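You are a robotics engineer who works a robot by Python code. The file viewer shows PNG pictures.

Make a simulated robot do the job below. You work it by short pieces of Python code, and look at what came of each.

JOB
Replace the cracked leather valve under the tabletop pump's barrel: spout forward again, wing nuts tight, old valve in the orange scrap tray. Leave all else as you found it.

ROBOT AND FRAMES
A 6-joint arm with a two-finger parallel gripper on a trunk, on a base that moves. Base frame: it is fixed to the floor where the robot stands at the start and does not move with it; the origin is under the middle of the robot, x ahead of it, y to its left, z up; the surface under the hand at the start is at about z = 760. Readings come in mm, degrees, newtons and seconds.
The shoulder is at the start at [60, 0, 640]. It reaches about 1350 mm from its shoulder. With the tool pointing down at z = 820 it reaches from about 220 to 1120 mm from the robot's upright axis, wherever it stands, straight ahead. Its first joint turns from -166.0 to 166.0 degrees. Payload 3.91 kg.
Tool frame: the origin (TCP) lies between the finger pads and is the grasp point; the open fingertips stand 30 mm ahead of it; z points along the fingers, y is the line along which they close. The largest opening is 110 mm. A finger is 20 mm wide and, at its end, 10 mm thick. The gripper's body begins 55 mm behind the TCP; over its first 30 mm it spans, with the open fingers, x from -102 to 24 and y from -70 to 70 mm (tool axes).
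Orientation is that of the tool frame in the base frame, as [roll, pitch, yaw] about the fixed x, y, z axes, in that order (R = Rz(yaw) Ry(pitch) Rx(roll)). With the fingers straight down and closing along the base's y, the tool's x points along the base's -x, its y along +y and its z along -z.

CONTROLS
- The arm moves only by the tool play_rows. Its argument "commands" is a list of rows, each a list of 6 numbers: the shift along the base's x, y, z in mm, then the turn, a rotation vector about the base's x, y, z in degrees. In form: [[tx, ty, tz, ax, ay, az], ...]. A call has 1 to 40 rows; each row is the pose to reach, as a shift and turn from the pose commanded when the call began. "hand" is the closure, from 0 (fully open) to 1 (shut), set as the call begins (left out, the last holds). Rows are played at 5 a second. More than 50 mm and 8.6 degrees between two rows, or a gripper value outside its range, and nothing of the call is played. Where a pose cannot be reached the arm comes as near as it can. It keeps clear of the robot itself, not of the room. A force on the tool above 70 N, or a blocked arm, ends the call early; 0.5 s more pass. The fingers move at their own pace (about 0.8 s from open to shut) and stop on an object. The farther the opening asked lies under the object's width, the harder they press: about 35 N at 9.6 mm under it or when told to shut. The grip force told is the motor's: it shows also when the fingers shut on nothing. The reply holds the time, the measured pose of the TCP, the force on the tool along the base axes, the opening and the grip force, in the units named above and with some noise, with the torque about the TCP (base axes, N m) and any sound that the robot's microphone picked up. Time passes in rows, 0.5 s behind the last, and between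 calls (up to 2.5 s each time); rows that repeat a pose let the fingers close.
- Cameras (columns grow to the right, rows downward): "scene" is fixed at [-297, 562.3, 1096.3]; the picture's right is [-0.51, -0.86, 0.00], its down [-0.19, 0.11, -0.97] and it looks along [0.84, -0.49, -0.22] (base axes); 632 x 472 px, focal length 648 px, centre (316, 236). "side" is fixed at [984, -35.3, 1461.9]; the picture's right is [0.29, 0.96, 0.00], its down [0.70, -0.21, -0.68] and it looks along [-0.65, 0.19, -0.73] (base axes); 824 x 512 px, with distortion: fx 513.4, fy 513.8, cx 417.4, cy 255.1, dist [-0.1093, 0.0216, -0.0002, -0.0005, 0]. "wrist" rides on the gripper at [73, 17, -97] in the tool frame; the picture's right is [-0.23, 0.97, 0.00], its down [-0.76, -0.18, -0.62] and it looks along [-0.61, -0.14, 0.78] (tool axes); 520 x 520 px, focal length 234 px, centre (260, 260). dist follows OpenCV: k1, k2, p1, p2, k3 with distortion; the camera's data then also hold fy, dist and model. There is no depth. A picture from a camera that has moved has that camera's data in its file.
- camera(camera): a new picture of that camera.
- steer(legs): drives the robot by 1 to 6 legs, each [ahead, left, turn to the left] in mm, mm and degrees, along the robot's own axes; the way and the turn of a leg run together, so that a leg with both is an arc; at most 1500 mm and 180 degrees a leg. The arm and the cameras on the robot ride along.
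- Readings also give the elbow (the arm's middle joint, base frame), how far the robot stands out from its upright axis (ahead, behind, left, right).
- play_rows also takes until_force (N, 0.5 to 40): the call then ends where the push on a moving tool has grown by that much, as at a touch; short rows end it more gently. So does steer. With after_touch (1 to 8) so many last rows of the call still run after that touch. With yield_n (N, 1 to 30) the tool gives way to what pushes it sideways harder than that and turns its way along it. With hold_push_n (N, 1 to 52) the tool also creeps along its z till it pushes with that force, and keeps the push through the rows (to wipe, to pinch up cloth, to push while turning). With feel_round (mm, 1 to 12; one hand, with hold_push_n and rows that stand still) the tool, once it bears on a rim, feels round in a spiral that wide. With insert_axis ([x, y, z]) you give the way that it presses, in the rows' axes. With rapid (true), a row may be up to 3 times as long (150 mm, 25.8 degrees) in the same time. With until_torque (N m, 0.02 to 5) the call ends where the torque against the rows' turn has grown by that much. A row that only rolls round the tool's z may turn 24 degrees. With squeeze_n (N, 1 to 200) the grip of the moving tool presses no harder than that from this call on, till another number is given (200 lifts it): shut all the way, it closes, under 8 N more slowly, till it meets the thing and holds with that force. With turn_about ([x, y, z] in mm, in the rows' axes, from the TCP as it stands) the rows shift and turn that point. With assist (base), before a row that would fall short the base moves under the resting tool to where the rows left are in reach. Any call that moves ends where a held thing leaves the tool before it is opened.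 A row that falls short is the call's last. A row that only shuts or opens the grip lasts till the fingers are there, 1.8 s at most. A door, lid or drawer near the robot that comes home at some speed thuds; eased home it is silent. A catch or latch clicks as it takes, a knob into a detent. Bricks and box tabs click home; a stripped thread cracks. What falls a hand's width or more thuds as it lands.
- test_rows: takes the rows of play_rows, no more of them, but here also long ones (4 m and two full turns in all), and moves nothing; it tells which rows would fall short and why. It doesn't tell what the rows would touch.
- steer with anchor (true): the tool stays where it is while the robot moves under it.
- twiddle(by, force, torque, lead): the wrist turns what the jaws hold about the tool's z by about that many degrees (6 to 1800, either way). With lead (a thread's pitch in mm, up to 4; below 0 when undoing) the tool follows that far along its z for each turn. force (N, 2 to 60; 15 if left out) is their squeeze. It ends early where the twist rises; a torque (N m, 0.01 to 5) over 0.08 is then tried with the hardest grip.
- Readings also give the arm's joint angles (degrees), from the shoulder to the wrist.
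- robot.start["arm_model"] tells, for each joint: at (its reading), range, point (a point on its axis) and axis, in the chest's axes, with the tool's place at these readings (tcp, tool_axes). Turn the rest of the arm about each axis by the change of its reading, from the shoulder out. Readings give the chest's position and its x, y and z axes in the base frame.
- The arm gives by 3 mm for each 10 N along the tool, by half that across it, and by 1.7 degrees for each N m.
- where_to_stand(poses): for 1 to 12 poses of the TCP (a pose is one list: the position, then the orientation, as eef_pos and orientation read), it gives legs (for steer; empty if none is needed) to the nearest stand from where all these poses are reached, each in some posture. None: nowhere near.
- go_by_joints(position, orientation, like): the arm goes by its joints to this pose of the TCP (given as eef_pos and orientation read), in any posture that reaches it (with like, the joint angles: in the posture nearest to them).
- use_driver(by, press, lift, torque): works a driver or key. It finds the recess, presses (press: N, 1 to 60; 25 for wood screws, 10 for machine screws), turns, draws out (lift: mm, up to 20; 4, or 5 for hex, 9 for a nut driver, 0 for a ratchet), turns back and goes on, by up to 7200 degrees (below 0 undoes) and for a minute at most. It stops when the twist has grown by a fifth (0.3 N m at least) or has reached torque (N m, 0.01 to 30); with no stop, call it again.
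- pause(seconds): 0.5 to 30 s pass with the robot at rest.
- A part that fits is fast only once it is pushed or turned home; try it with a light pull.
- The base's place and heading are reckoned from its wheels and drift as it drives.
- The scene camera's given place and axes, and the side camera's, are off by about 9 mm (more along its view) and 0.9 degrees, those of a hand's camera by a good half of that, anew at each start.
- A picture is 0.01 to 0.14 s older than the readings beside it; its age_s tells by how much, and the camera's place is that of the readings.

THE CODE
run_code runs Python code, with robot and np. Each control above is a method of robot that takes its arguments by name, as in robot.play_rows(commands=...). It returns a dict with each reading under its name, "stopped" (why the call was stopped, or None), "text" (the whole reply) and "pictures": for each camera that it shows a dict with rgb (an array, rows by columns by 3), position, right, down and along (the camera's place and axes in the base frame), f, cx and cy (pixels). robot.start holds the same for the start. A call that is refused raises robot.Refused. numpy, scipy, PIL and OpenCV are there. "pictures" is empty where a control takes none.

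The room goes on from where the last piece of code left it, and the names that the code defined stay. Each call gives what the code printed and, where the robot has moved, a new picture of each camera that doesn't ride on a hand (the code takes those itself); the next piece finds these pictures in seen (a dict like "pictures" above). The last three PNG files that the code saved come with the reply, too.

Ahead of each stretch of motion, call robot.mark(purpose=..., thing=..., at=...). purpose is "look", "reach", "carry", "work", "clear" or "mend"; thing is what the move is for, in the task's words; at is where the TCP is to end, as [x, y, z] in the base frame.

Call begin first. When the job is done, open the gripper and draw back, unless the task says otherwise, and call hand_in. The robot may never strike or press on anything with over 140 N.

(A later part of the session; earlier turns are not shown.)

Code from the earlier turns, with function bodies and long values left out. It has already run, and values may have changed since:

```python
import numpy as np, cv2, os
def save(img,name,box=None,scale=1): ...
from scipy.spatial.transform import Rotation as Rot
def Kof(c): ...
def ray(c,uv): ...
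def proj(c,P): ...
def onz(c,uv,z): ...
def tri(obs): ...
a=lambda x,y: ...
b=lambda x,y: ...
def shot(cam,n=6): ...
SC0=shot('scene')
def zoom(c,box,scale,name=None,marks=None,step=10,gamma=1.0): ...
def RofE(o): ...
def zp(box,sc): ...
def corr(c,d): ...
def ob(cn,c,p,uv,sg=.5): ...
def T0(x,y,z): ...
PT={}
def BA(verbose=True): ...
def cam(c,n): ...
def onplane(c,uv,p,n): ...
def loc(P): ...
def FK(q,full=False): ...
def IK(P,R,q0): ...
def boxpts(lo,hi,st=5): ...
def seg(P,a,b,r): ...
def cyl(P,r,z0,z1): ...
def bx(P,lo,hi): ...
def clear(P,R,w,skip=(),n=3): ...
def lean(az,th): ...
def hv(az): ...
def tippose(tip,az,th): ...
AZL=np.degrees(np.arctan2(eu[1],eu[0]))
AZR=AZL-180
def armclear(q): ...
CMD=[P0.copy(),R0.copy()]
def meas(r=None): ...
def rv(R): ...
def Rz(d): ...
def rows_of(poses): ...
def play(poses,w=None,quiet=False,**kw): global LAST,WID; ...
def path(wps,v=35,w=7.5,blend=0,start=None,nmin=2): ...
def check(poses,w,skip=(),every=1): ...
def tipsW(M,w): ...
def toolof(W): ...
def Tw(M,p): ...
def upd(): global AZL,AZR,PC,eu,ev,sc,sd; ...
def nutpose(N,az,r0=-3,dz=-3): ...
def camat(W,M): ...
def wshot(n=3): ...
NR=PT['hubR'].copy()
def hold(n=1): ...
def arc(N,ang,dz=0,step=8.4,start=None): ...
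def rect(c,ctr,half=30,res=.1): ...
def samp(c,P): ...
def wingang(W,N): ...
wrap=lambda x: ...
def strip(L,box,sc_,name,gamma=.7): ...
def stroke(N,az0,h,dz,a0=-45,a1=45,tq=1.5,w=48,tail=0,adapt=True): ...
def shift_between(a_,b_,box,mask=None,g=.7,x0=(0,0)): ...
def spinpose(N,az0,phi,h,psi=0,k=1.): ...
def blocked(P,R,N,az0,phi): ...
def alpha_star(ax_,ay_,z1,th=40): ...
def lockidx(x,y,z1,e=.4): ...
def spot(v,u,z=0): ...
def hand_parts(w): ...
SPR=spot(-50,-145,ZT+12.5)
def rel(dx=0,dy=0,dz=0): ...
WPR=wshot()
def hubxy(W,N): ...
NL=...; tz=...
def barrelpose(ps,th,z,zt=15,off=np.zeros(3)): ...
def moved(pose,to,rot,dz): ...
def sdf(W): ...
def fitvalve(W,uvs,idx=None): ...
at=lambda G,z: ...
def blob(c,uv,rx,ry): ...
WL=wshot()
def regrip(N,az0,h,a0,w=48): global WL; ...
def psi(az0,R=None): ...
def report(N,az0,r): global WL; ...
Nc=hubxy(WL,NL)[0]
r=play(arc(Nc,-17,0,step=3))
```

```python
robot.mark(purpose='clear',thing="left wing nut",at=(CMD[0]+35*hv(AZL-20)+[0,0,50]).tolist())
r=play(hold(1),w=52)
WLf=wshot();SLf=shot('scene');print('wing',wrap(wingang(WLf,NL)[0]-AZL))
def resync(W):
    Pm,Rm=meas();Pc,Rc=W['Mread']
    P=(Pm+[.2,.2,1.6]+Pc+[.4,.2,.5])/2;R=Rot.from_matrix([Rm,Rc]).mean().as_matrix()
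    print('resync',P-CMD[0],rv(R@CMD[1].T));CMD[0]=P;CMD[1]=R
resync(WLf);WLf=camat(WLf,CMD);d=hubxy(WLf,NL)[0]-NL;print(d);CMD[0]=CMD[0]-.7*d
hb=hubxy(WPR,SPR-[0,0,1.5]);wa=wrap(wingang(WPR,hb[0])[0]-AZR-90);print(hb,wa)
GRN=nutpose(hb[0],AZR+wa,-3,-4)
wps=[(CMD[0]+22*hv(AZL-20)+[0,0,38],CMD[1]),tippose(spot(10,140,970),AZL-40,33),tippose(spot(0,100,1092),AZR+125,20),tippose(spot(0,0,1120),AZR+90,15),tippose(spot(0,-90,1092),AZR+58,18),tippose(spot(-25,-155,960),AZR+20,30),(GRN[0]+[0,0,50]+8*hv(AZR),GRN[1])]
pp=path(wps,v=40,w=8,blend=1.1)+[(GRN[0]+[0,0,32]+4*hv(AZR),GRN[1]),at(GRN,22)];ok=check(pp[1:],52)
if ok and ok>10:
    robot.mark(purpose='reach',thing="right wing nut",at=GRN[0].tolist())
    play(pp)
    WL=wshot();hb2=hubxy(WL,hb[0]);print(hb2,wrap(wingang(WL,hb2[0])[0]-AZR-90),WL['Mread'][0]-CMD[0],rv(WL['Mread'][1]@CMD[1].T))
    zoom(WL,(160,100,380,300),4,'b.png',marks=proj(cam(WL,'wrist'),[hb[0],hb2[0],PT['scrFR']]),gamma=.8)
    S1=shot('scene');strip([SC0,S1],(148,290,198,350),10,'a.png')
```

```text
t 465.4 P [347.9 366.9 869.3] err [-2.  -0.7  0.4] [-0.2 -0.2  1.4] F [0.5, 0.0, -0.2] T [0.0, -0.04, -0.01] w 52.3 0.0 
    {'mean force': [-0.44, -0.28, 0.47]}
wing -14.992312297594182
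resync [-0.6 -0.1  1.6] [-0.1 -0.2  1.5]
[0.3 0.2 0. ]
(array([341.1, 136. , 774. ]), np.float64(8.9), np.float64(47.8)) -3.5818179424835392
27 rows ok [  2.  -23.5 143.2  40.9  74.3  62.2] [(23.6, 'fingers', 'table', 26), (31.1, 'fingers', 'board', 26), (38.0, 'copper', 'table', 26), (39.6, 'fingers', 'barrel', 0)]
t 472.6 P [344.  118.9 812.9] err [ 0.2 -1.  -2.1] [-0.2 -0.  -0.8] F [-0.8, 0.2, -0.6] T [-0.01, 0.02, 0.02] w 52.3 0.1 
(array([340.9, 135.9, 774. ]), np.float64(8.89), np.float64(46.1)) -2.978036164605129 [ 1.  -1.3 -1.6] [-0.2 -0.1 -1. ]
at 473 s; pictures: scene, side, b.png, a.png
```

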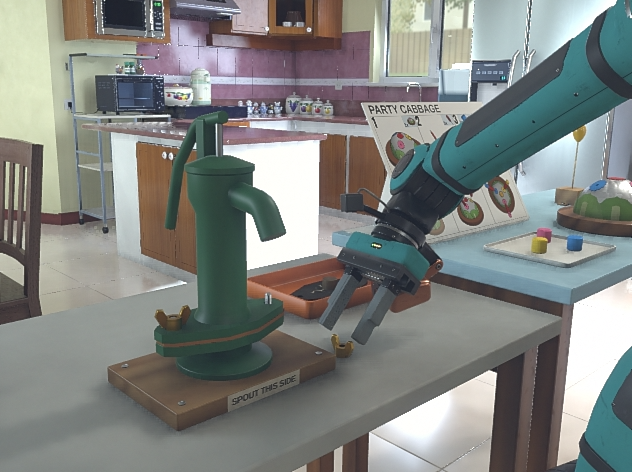

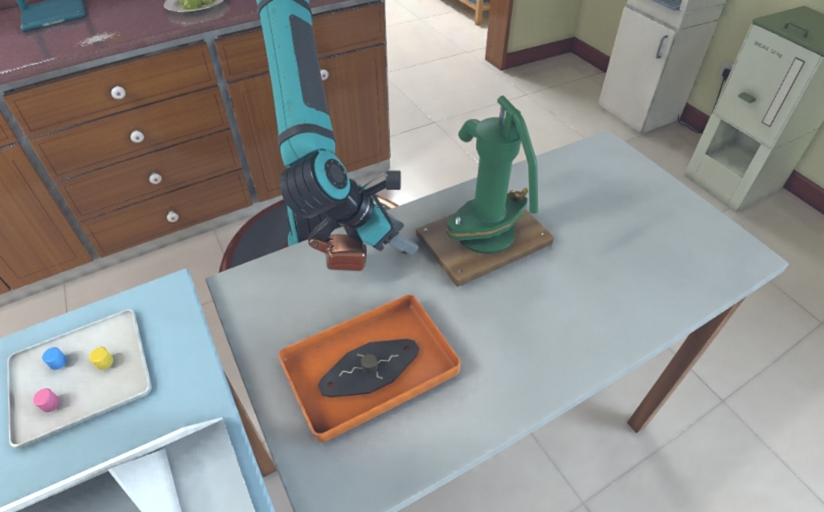

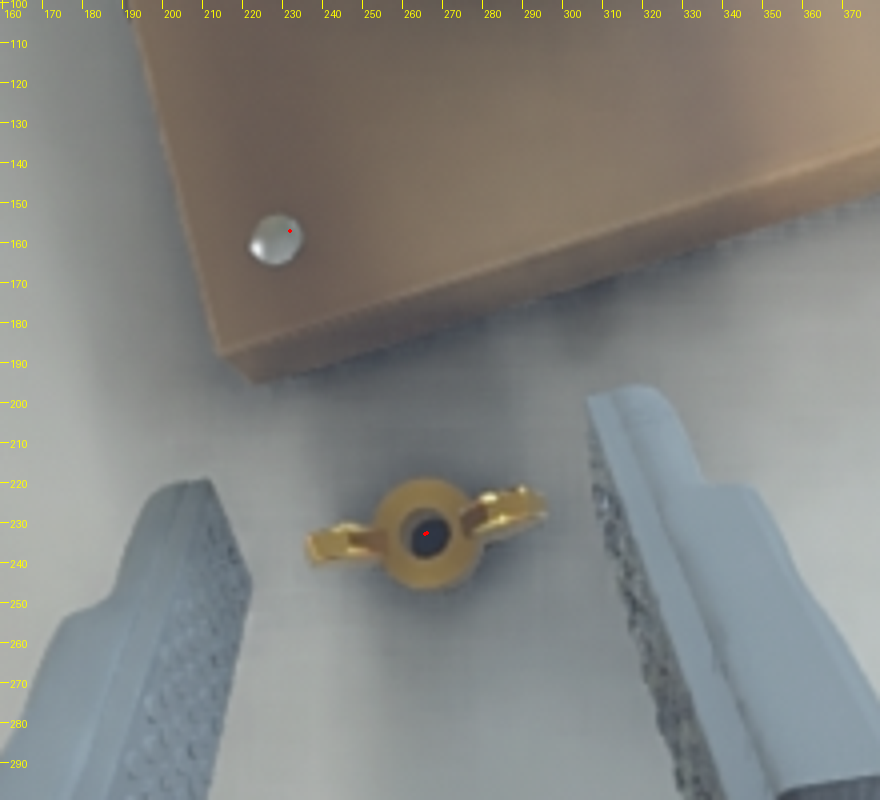

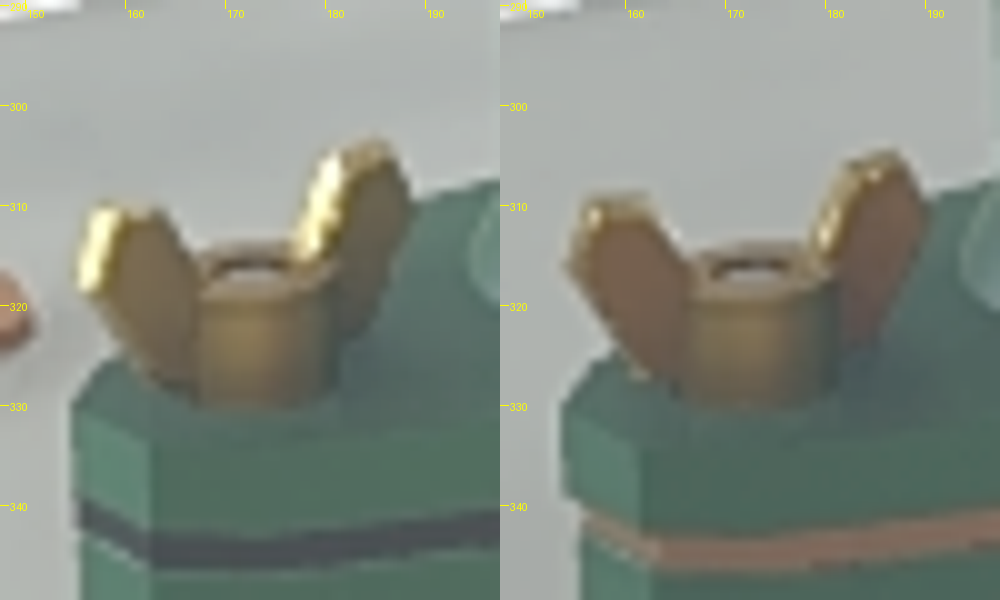

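```python
CMD[1]=Rz(-.7)@CMD[1];CMD[0]=CMD[0]+[0,0,-.5]
WL=camat(WL,CMD);hb2=hubxy(WL,hb[0]);CMD[0]=CMD[0]-(hb2[0]-hb[0])*.7;print(hb2)
play([at(GRN,z) for z in(16,7,2,0)])
r=play(hold(1),w=0)
WL=wshot();hb3=hubxy(WL,hb[0]);dl=CMD[1].T@(hb3[0]-hb[0]);print(hb3,dl,wrap(wingang(WL,hb3[0])[0]-AZR-psi(AZR)))
if 37<r['grip_width']<40:
    G=nutpose(NR,AZR,-3,-4);G=(G[0]-G[1]@dl,G[1])
    robot.mark(purpose='carry',thing="right wing nut",at=at(G,5)[0].tolist())
    pp=[rel(dz=3)]
    pp+=path([rel(dz=108),at(G,36),at(G,22)],v=22,blend=.8,start=pp[-1])+[at(G,18),at(G,16)]
    ok=check(pp,39,skip=[('fingers','table')])
    if ok and ok>8:
        play(pp)
        WL=wshot();S1=shot('scene');hb4=hubxy(WL,NR+[0,0,16]);print(hb4,NR)
        zoom(WL,(220,195,305,260),12,'b.png',marks=proj(cam(WL,'wrist'),[hb4[0],hb4[0]-[0,0,13],hb4[0]-[0,0,16.5]]),gamma=.6)
        zoom(S1,(240,255,300,315),14,'c.png',gamma=.7)
```

```text
(array([341.2, 135.8, 774. ]), np.float64(8.84), np.float64(46.2))
t 473.7 P [344.3 120.5 791.8] err [ 0.5  0.6 -1.2] [-0.1 -0.  -0.6] F [-0.3, -0.3, 0.5] T [0.03, -0.01, 0.0] w 52.3 0.0 
t 474.6 P [344.4 120.2 791.9] err [ 0.6  0.3 -1.1] [-0.1  0.1 -0.6] F [0.2, 0.1, -0.2] T [-0.04, -0.01, -0.03] w 38.4 35.3 
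    {'mean force': [-0.06, 0.21, 0.0]}
(array([341.1, 135.5, 774. ]), np.float64(8.87), np.float64(47.9)) [-0.4 -0.1 -0.3] -89.91256001889886
15 rows ok [-13.1 -20.9 133.6  42.3  72.7  75.1] [(18.6, 'fingers', 'flange', 14), (19.0, 'copper', 'table', 0), (25.0, 'fingers', 'board', 0), (29.9, 'fingers', 'barrel', 12)]
t 478.0 P [377.4 209.2 883.4] err [ 0.9 -0.2 -2.1] [ 0.1 -0.2 -0.4] F [-0.3, 0.4, -0.6] T [0.0, 0.0, 0.03] w 38.4 35.1 
(array([373. , 224.7, 866.5]), np.float64(8.85), np.float64(45.9)) [372.9 224.8 850.5]
at 478 s; pictures: scene, side, b.png, c.png
```

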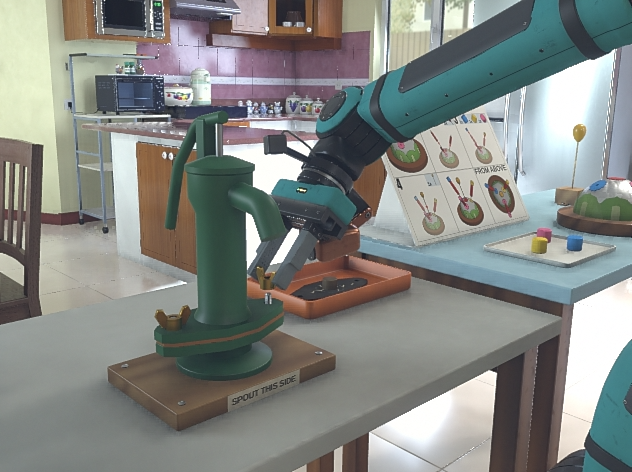

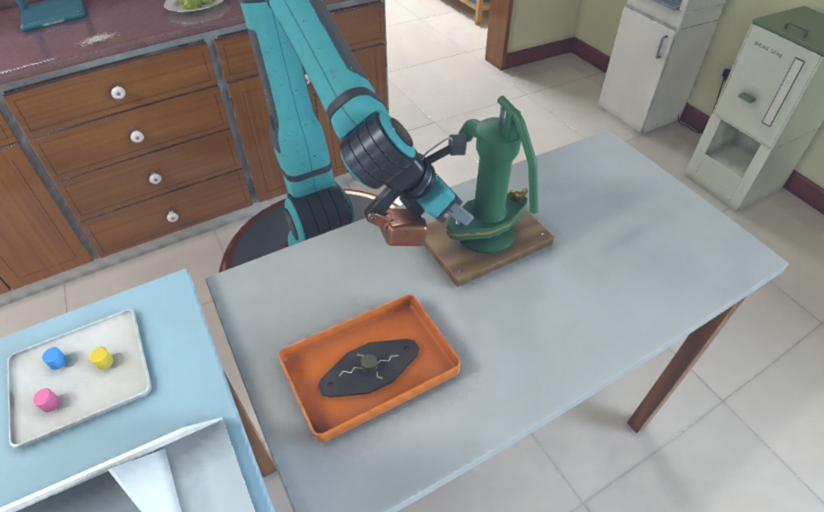

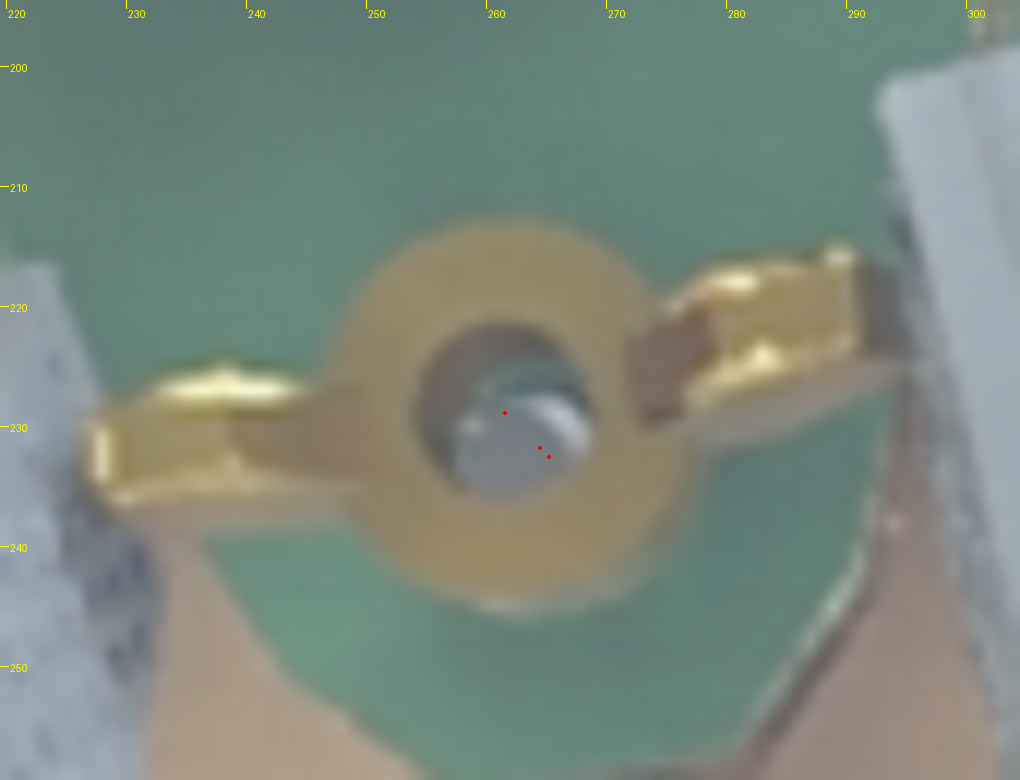

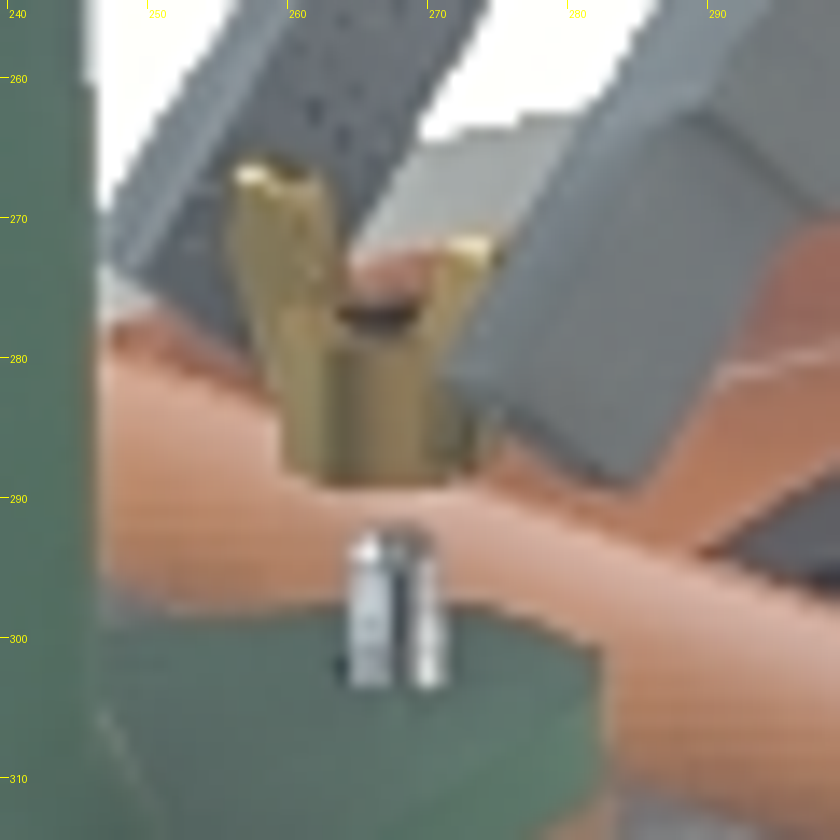

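```python
C=zp((220,195),12);st_=onz(cam(WL,'wrist'),C(516,473),hb4[0][2]-17.8);d=st_-hb4[0];d[2]=0;print(d)
G=(G[0]+d,G[1]);NR2=hb4[0]+d-[0,0,16]
play([at(G,14),at(G,12.3)])
WL=wshot();S1=shot('scene');hb5=hubxy(WL,NR2+[0,0,12.3]);print(hb5)
zoom(WL,(220,195,305,260),12,'b.png',marks=proj(cam(WL,'wrist'),[hb5[0],hb5[0]-[0,0,14]]+[hb5[0]-[0,0,14]+3*hv(t) for t in range(0,360,30)]),gamma=.6)
zoom(S1,(240,255,300,315),14,'c.png',gamma=.7)
```

```text
[-1.9 -0.8  0. ]
t 478.7 P [376.1 209.2 879.9] err [ 1.5  0.6 -1.9] [ 0.1 -0.2 -0.5] F [0.4, -0.2, 0.2] T [-0.02, 0.02, -0.03] w 38.4 34.9 
(array([371.1, 224. , 862.8]), np.float64(8.92), np.float64(45.9))
at 479 s; pictures: scene, side, b.png, c.png
```

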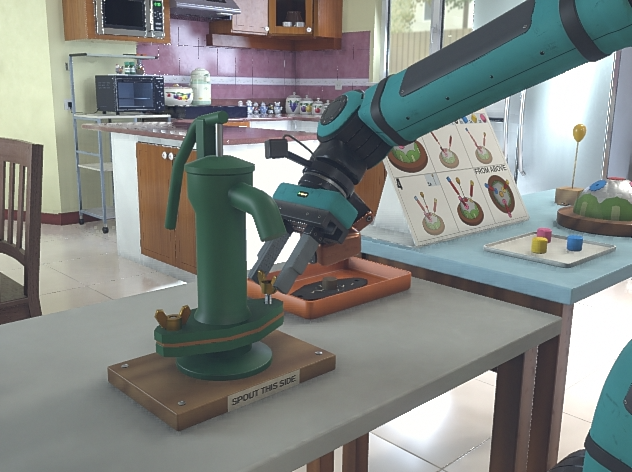

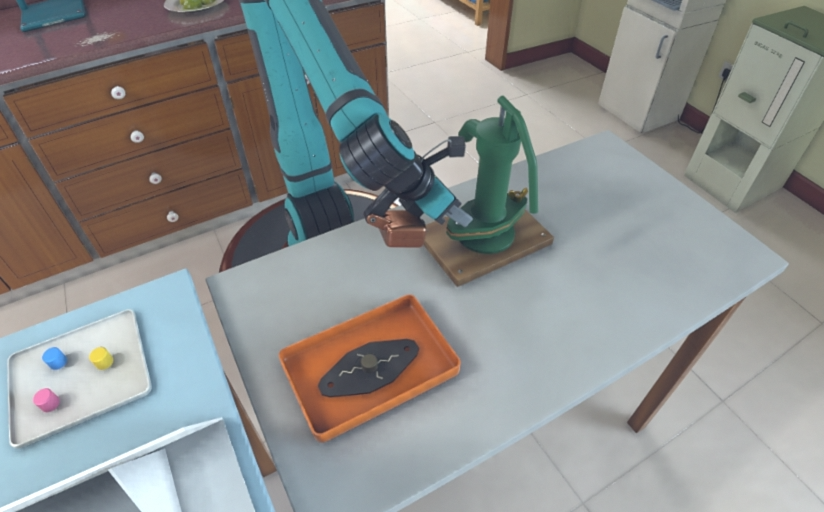

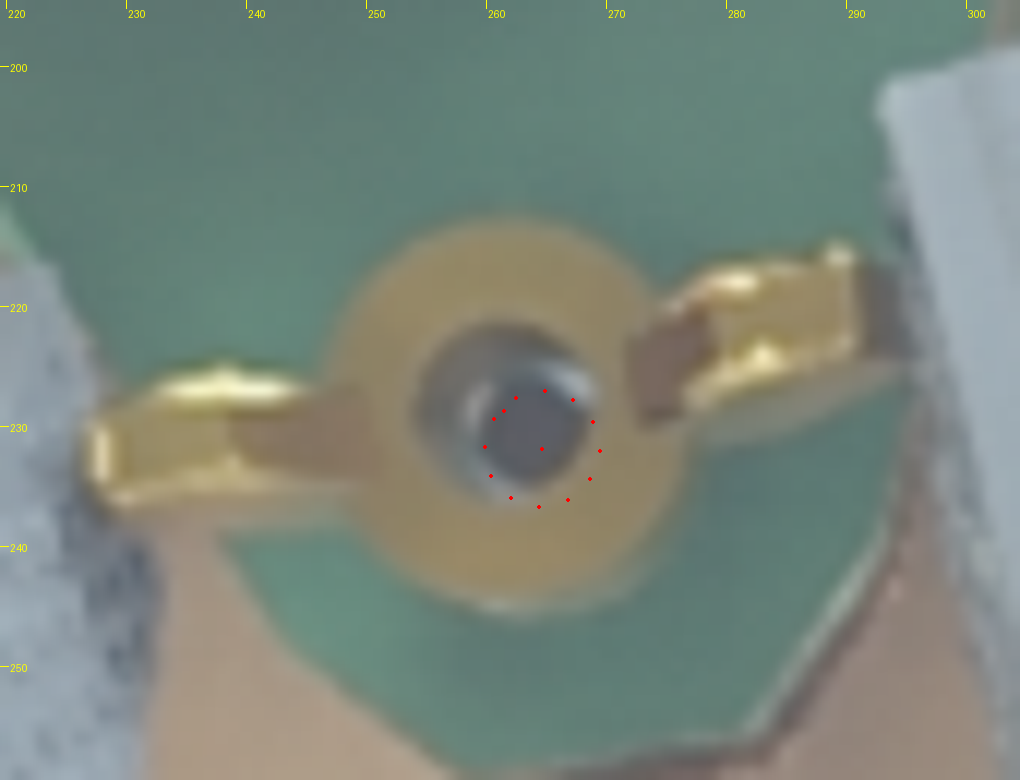

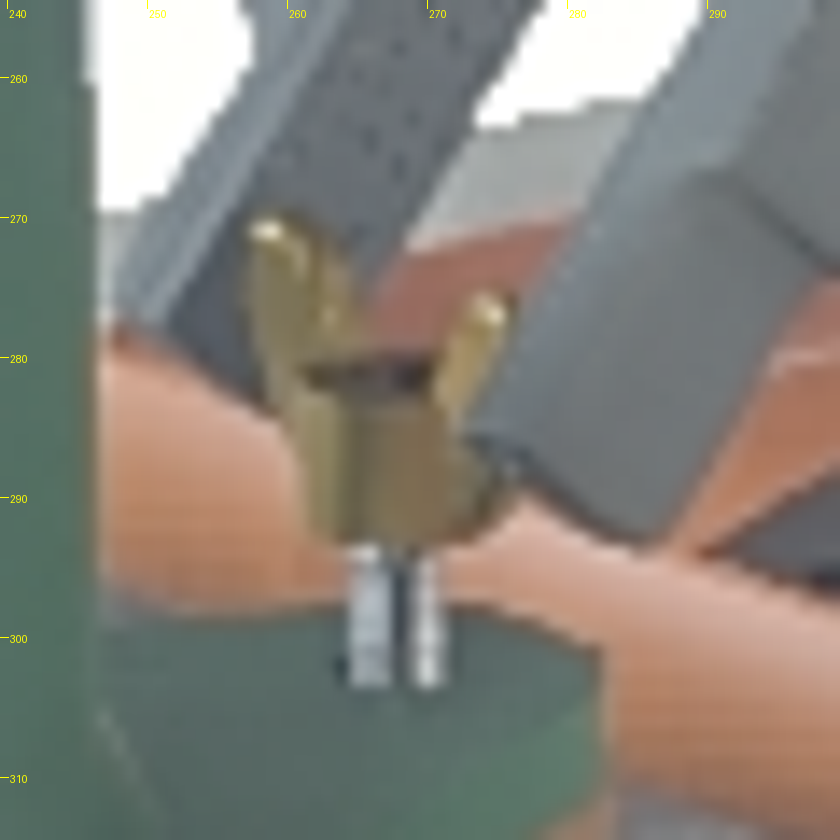

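```python
st_=onz(cam(WL,'wrist'),C(535,430),hb5[0][2]-13.5);d=(st_-hb5[0])*.7;d[2]=0;print(d)
G=(G[0]+d,G[1]);NR2=NR2+d
r=play([at(G,z) for z in(11.8,10.3,8.8)])
if r['contact_force'][2]<3:
    r=play([at(G,z) for z in(6.5,4.5,3.2)])
WL=wshot();S1=shot('scene');hb5=hubxy(WL,NR2+[0,0,4]);print(hb5,NR2)
zoom(WL,(220,195,305,260),12,'b.png',gamma=.6)
zoom(S1,(240,255,300,315),14,'c.png',gamma=.7)
```

```text
[-0.2  0.6  0. ]
t 479.5 P [376.4 208.1 876.2] err [ 2.  -1.1 -2.1] [ 0.1 -0.2 -0.5] F [-0.8, 0.8, -1.6] T [-0.02, 0.04, -0.01] w 38.4 35.4 
t 480.3 P [375.3 209.6 872.2] err [ 0.9  0.4 -0.5] [ 0.  -0.1 -0.4] F [1.1, 1.1, 2.9] T [0.05, -0.03, -0.02] w 38.4 35.1 
(array([370.9, 224.7, 854.5]), np.float64(8.75), np.float64(48.4)) [370.9 224.6 850.5]
at 480 s; pictures: scene, side, b.png, c.png
```

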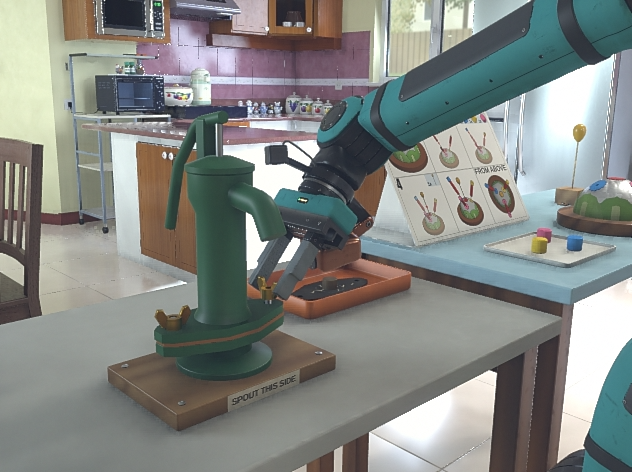

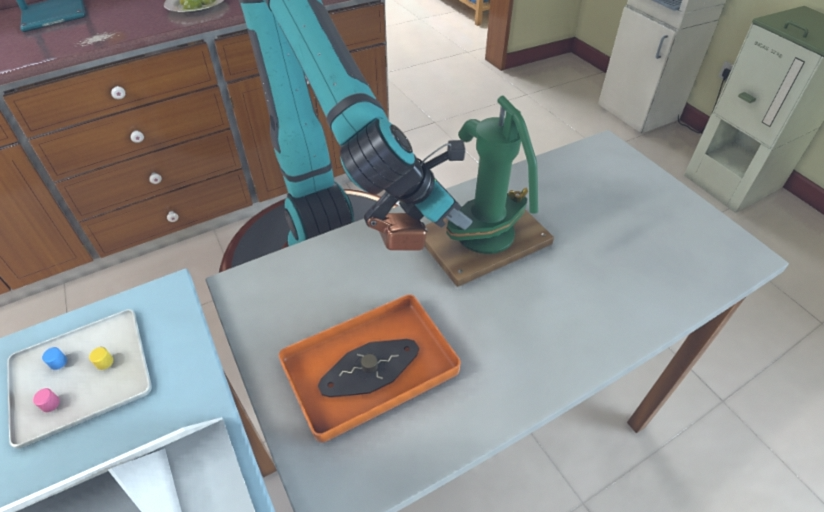

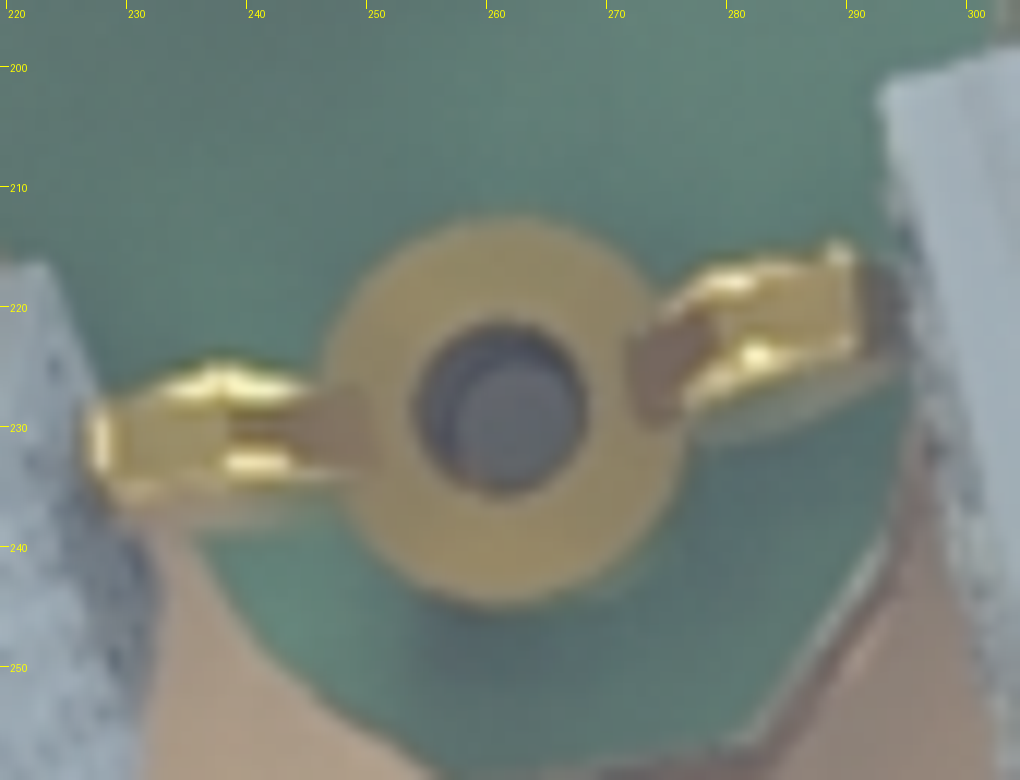

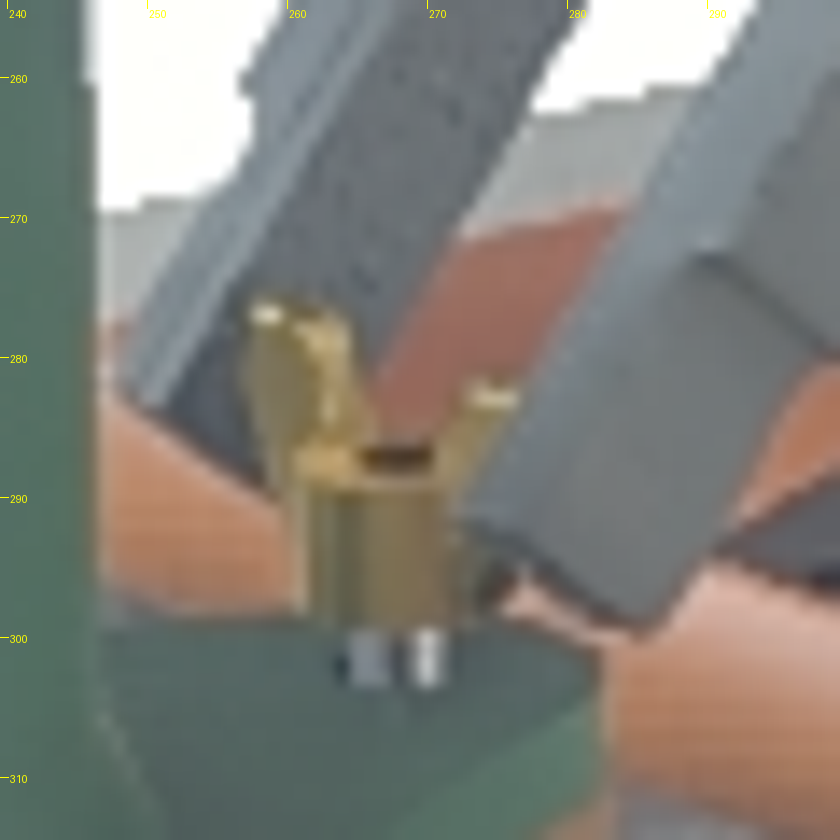

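```python
NR2=np.array([371.1,224.8,849.7])
robot.mark(purpose='work',thing="right wing nut",at=nutpose(NR2,AZR-45,-3,-4)[0].tolist())
r=play(arc(NR2,-47,-.7,step=7),until_torque=.35);print('Tz',tz(r,NR2))
WL=wshot();S1=shot('scene');print(wrap(wingang(WL,NR2+[0,0,4.7])[0]-AZR))
if not r['stopped']:
    r=play([rel(dz=1.5),rel(dz=2.6)])
    S2=shot('scene')
    strip([SC0,S1,S2],(243,265,293,315),10,'a.png')
```

```text
t 482.3 P [363.9 212.5 872.6] err [1.9 0.7 0.6] [-0.  -0.4 -0.3] F [3.1, 3.2, 4.6] T [0.03, -0.28, 0.02] w 38.4 35.3 
Tz 0.031158694497382955
42.52661153737779
t 482.9 P [363.9 212.6 872.6] err [ 1.9  0.8 -2. ] [-0.1 -0.3 -0.4] F [2.4, 2.6, -2.1] T [-0.07, -0.18, 0.0] w 38.4 35.1
at 483 s; pictures: scene, side, a.png
```

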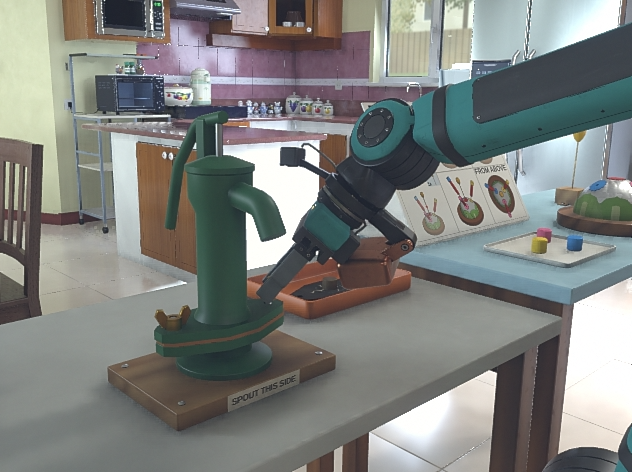

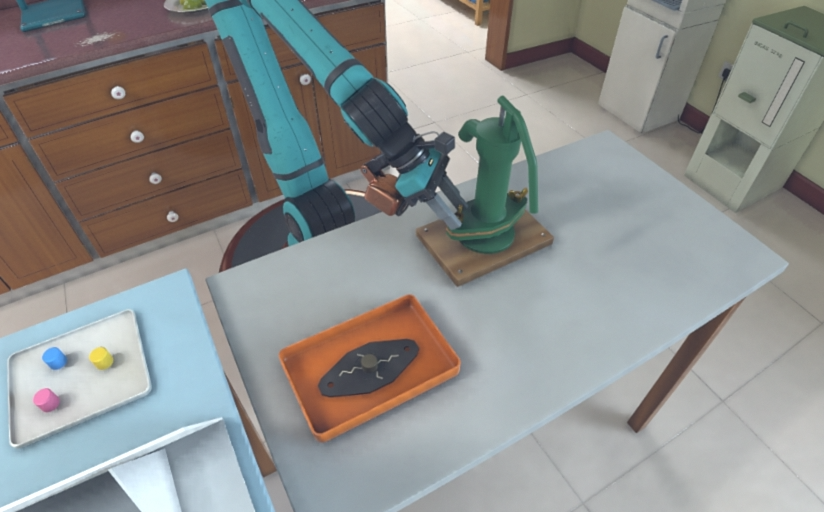

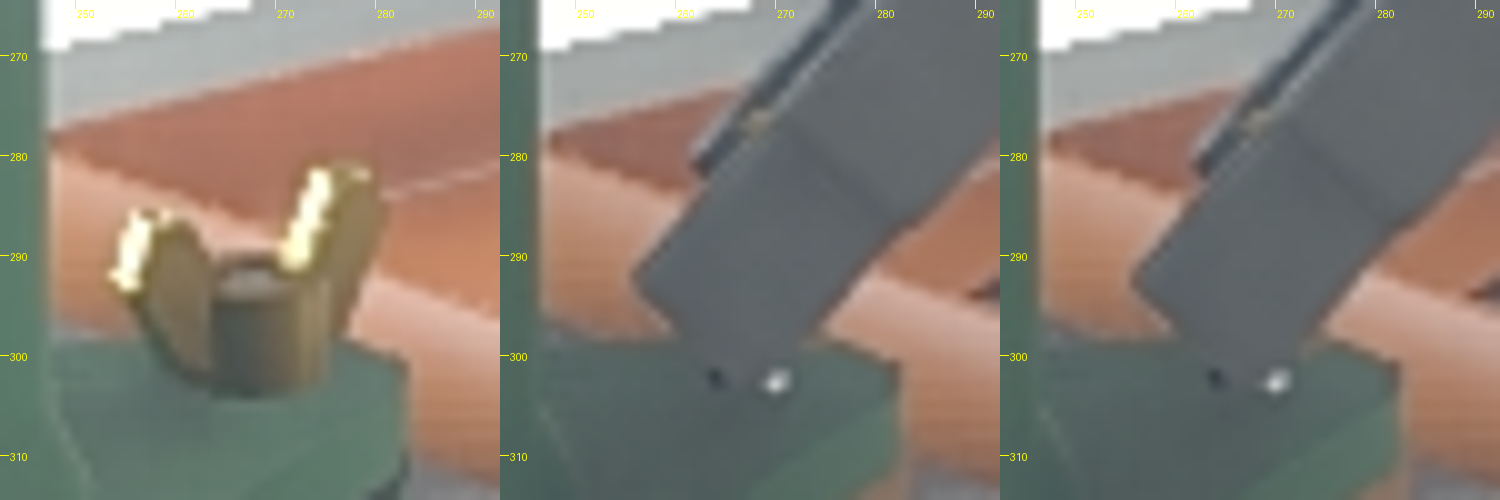

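```python
NR2=NR2+[.5,.5,0];remR=1393;SCS=[]
for i in range(14):
    h=remR/360*1.25
    r=stroke(NR2,AZR,h+.6,-.8,a0=45,a1=-45,tq=.35)
    if r is None or r['stopped']: break
    hh=hubxy(WA,NR2+[0,0,h+.4]);d=hh[0]-NR2;d[2]=0
    if hh[2]>20 and np.linalg.norm(d)<2: NR2=NR2+.25*d
    remR-=90
    if i%2==0: SCS.append(shot('scene',2))
    if np.linalg.norm(r['contact_force'])>12: break
print(remR,NR2)
strip(SCS,(248,270,288,315),5,'a.png')
zoom(WL,(160,130,380,330),4,'b.png',marks=proj(cam(WL,'wrist'),[NR2+[0,0,remR/360*1.25]]),gamma=.8)
```

```text
t 490.6 h 5.44 wing rel -0.3 0.2 w 16.7 F [ 1.5 -1.1 -0.1] Tz 0.02 {}
t 497.6 h 5.12 wing rel -89.8 89.8 w 38.6 F [-2.1  2.2  3.1] Tz -0.008 {}
t 504.4 h 4.81 wing rel 0.5 1.3 w 16.7 F [1.8 0.4 3.4] Tz 0.041 {}
t 511.2 h 4.5 wing rel 89.4 89.5 w 38.5 F [-0.4  4.   0.3] Tz 0.06 {}
t 519.3 h 4.19 wing rel 0.7 1.1 w 16.6 F [-0.5  3.2  2.4] Tz 0.045 {}
t 527.0 h 3.87 wing rel -87.6 89.5 w 38.5 F [-0.3  4.   0.1] Tz 0.021 {}
t 535.0 h 3.56 wing rel 0.9 2.1 w 17.0 F [-0.2  4.2  0.5] Tz 0.051 {}
t 542.6 h 3.25 wing rel 89.1 88.9 w 38.3 F [1.1 2.9 0.5] Tz 0.01 {}
t 549.8 h 2.94 wing rel 0.4 1.4 w 16.8 F [ 0.   3.1 -0.7] Tz 0.043 {}
t 556.7 h 2.62 wing rel -89.8 89.6 w 38.6 F [3.9 6.7 1.4] Tz 0.056 {}
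t 564.7 h 2.31 wing rel 0.6 2.1 w 16.5 F [3.9 2.3 0.3] Tz 0.014 {}
t 571.5 h 2.0 wing rel -89.7 88.9 w 38.5 F [1.3 7.2 0.1] Tz 0.046 {}
t 579.4 h 1.69 wing rel 0.8 2.7 w 17.1 F [3.7 5.9 0.2] Tz 0.05 {}
t 587.5 h 1.37 wing rel -90.0 89.0 w 38.3 F [5.9 7.7 2.6] Tz 0.045 {}
133 [371.2 224.5 849.7]
at 588 s; pictures: scene, side, a.png, b.png
```

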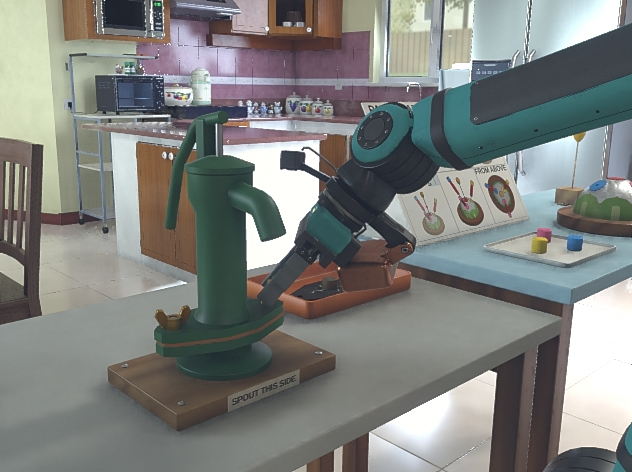

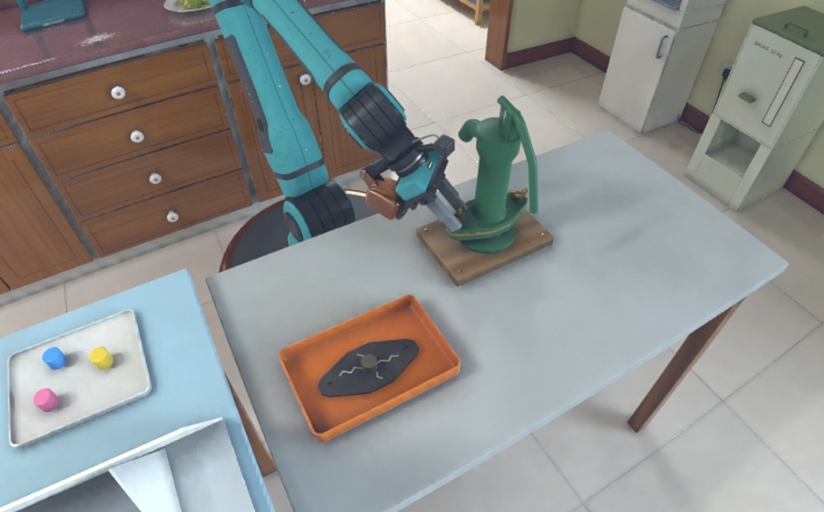

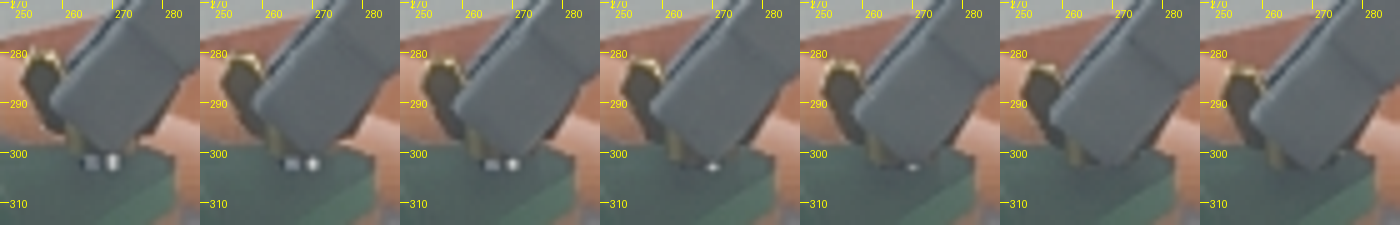

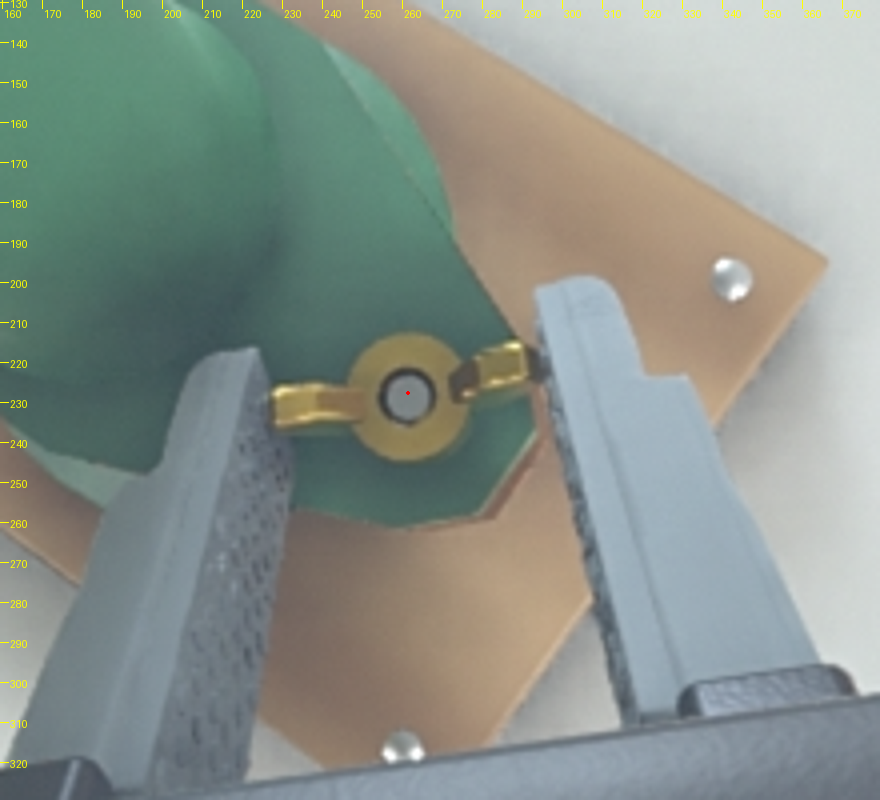

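```python
NR2=NR2+[.6,.8,0]
a0,wa=regrip(NR2,AZR,1.1,45)
r=play(hold(3)+arc(NR2,-45-a0,-.7,step=7.5),w=0,until_torque=.3);report(NR2,AZR,r)
if not r['stopped'] and tz(r,NR2)<.12:
    remR-=90
    a0,wa=regrip(NR2,AZR,.9,45)
    if min(abs(wa),90-abs(wa))<10:
        r=play(hold(2)+arc(NR2,-45-a0,-.6,step=4.5),w=0,until_torque=.55);report(NR2,AZR,r)
print(r['text'])
zoom(WL,(200,170,330,290),7,'b.png',gamma=.8)
```

```text
regrip 44.9 wing rel -0.3 [-0.7 -1.1  1.1]
t 596.1 P [363.8 209.8 869.5] err [ 0.6 -1.7  0.4] [ 0.1 -0.2  0. ] F [-1.8, 0.7, 1.9] T [0.07, -0.04, 0.03] w 16.7 35.1 
psi -45.0 wing -45.0 Tz -0.001
regrip 45.0 wing rel -88.5 [-0.5 -1.2  0.9]
t 606.1 P [363.5 210.7 868.1] err [ 0.3 -0.8 -0.9] [-0.2  0.  -0.3] F [-1.3, 0.5, -0.7] T [-0.05, 0.03, 0.13] w 37.0 34.9 
psi -45.0 wing 64.3 Tz 0.108
time: 606.1
eef_pos: [363.5, 210.7, 868.1]
orientation: [179.9, -39.8, 57.7]
contact_force: [-1.3, 0.5, -0.7]
wrist_torque: [-0.05, 0.03, 0.13]
grip_width: 37.0
gripper_force: 34.9
joint angles: [-23.2, -32.2, 0.0, 141.9, 33.5, 40.9, 125.6]
elbow: [-194.6, -112.9, 1163.2]
joints allow a turn about the tool's z of: [40.0, -290.0]
robot x, y, heading: [1.1, -0.8, -0.0]
stands out: [403.0, 305.0, 305.0, 305.0]
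chest position: [59.9, 0.0, 638.6]
chest axes: [[1.0, 0.0, -0.0003], [0.0, 1.0, 0.0002], [0.0003, -0.0002, 1.0]]
at 606 s; pictures: scene, side, b.png
```

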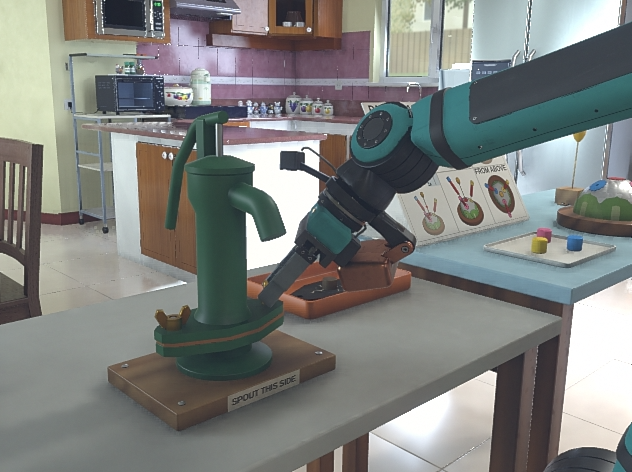

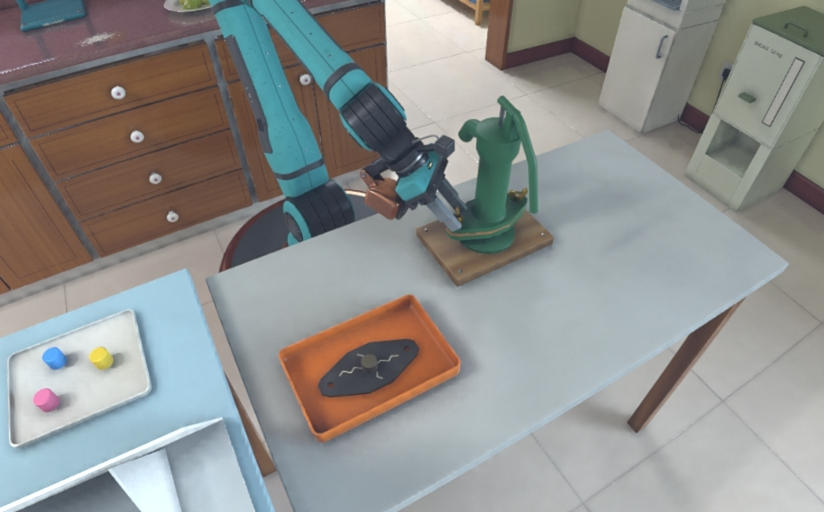

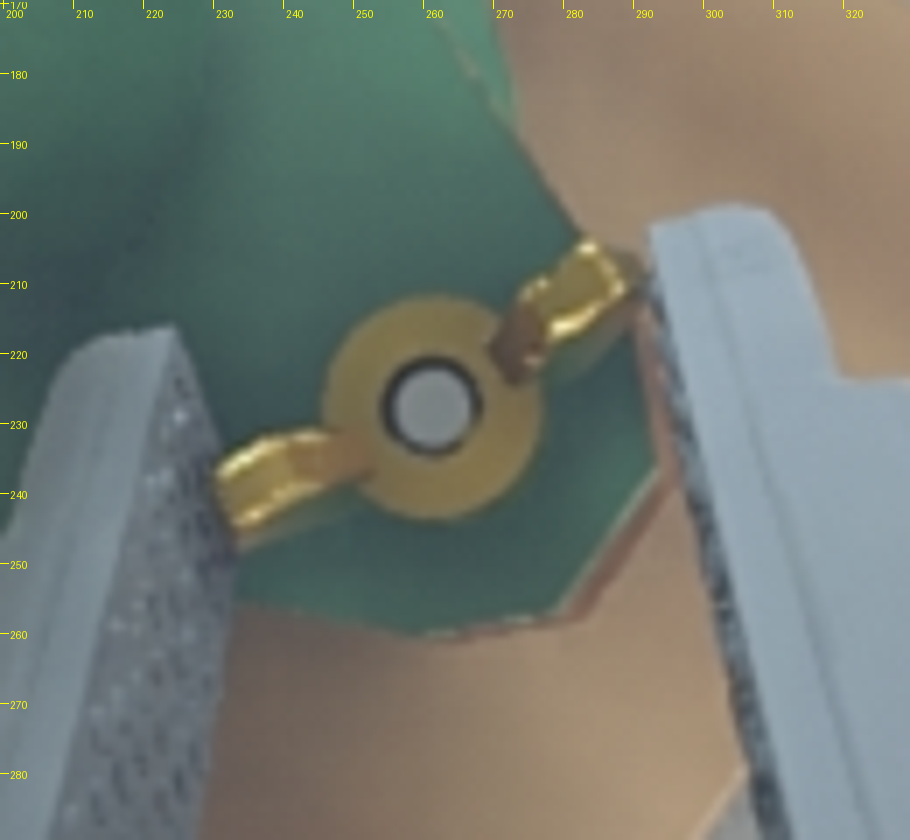

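```python
NR2=NR2+[-.4,-.6,0]
g=nutpose(NR2,AZR+47,-3,-4+.7);pp=arc(NR2,92);dP=g[0]-pp[-1][0];n=len(pp)
pp=[(P+dP*(i+1)/n,R) for i,(P,R) in enumerate(pp)]
play(hold(1)+pp,w=48);WL=wshot(2);wa=wrap(wingang(WL,NR2)[0]-AZR-psi(AZR));print(wa,hubxy(WL,NR2)[0]-NR2)
if 8<wa<24:
    r=play(hold(3)+arc(NR2,-37,-.1,step=3.),w=0,until_torque=.8);report(NR2,AZR,r)
    print(r['text'])
zoom(WL,(200,170,330,290),7,'b.png',gamma=.8)
```

```text
t 609.4 P [386.6 214.5 867.4] err [ 1.1 -2.  -2. ] [ 0.1 -0.2 -0.5] F [-0.7, -0.2, 0.0] T [-0.01, 0.04, 0.02] w 48.0 0.0 
18.47160311571247 [-0.8 -0.6  0. ]
t 615.2 P [382.2 212.1 868. ] err [ 4.4  2.4 -1.3] [-0.3  0.3 14.6] F [3.4, 2.9, 0.1] T [-0.14, 0.25, 0.43] w 16.2 34.8 stopped in row 14: the torque grew by the amount asked; the commanded pose is now the measured one
    {'stopped in row 14': 'the torque grew by the amount asked; the commanded pose is now the measured one'}
psi 25.1 wing 45.2 Tz 0.504
time: 615.2
eef_pos: [382.2, 212.1, 868.0]
orientation: [-179.4, -39.9, 127.1]
contact_force: [3.4, 2.9, 0.1]
wrist_torque: [-0.14, 0.25, 0.43]
grip_width: 16.2
gripper_force: 34.8
joint angles: [-15.2, -13.7, 0.0, 130.0, 36.5, 83.3, 56.9]
elbow: [-32.9, -24.5, 1230.3]
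joints allow a turn about the tool's z of: [110.0, -230.0]
robot x, y, heading: [1.1, -0.8, -0.0]
stands out: [520.0, 305.0, 305.0, 305.0]
chest position: [61.2, 1.1, 638.7]
chest axes: [[1.0, -0.0001, -0.002], [0.0001, 1.0, -0.0005], [0.002, 0.0005, 1.0]]
stopped in row 14: the torque grew by the amount asked; the commanded pose is now the measured one
at 615 s; pictures: scene, side, b.png
```

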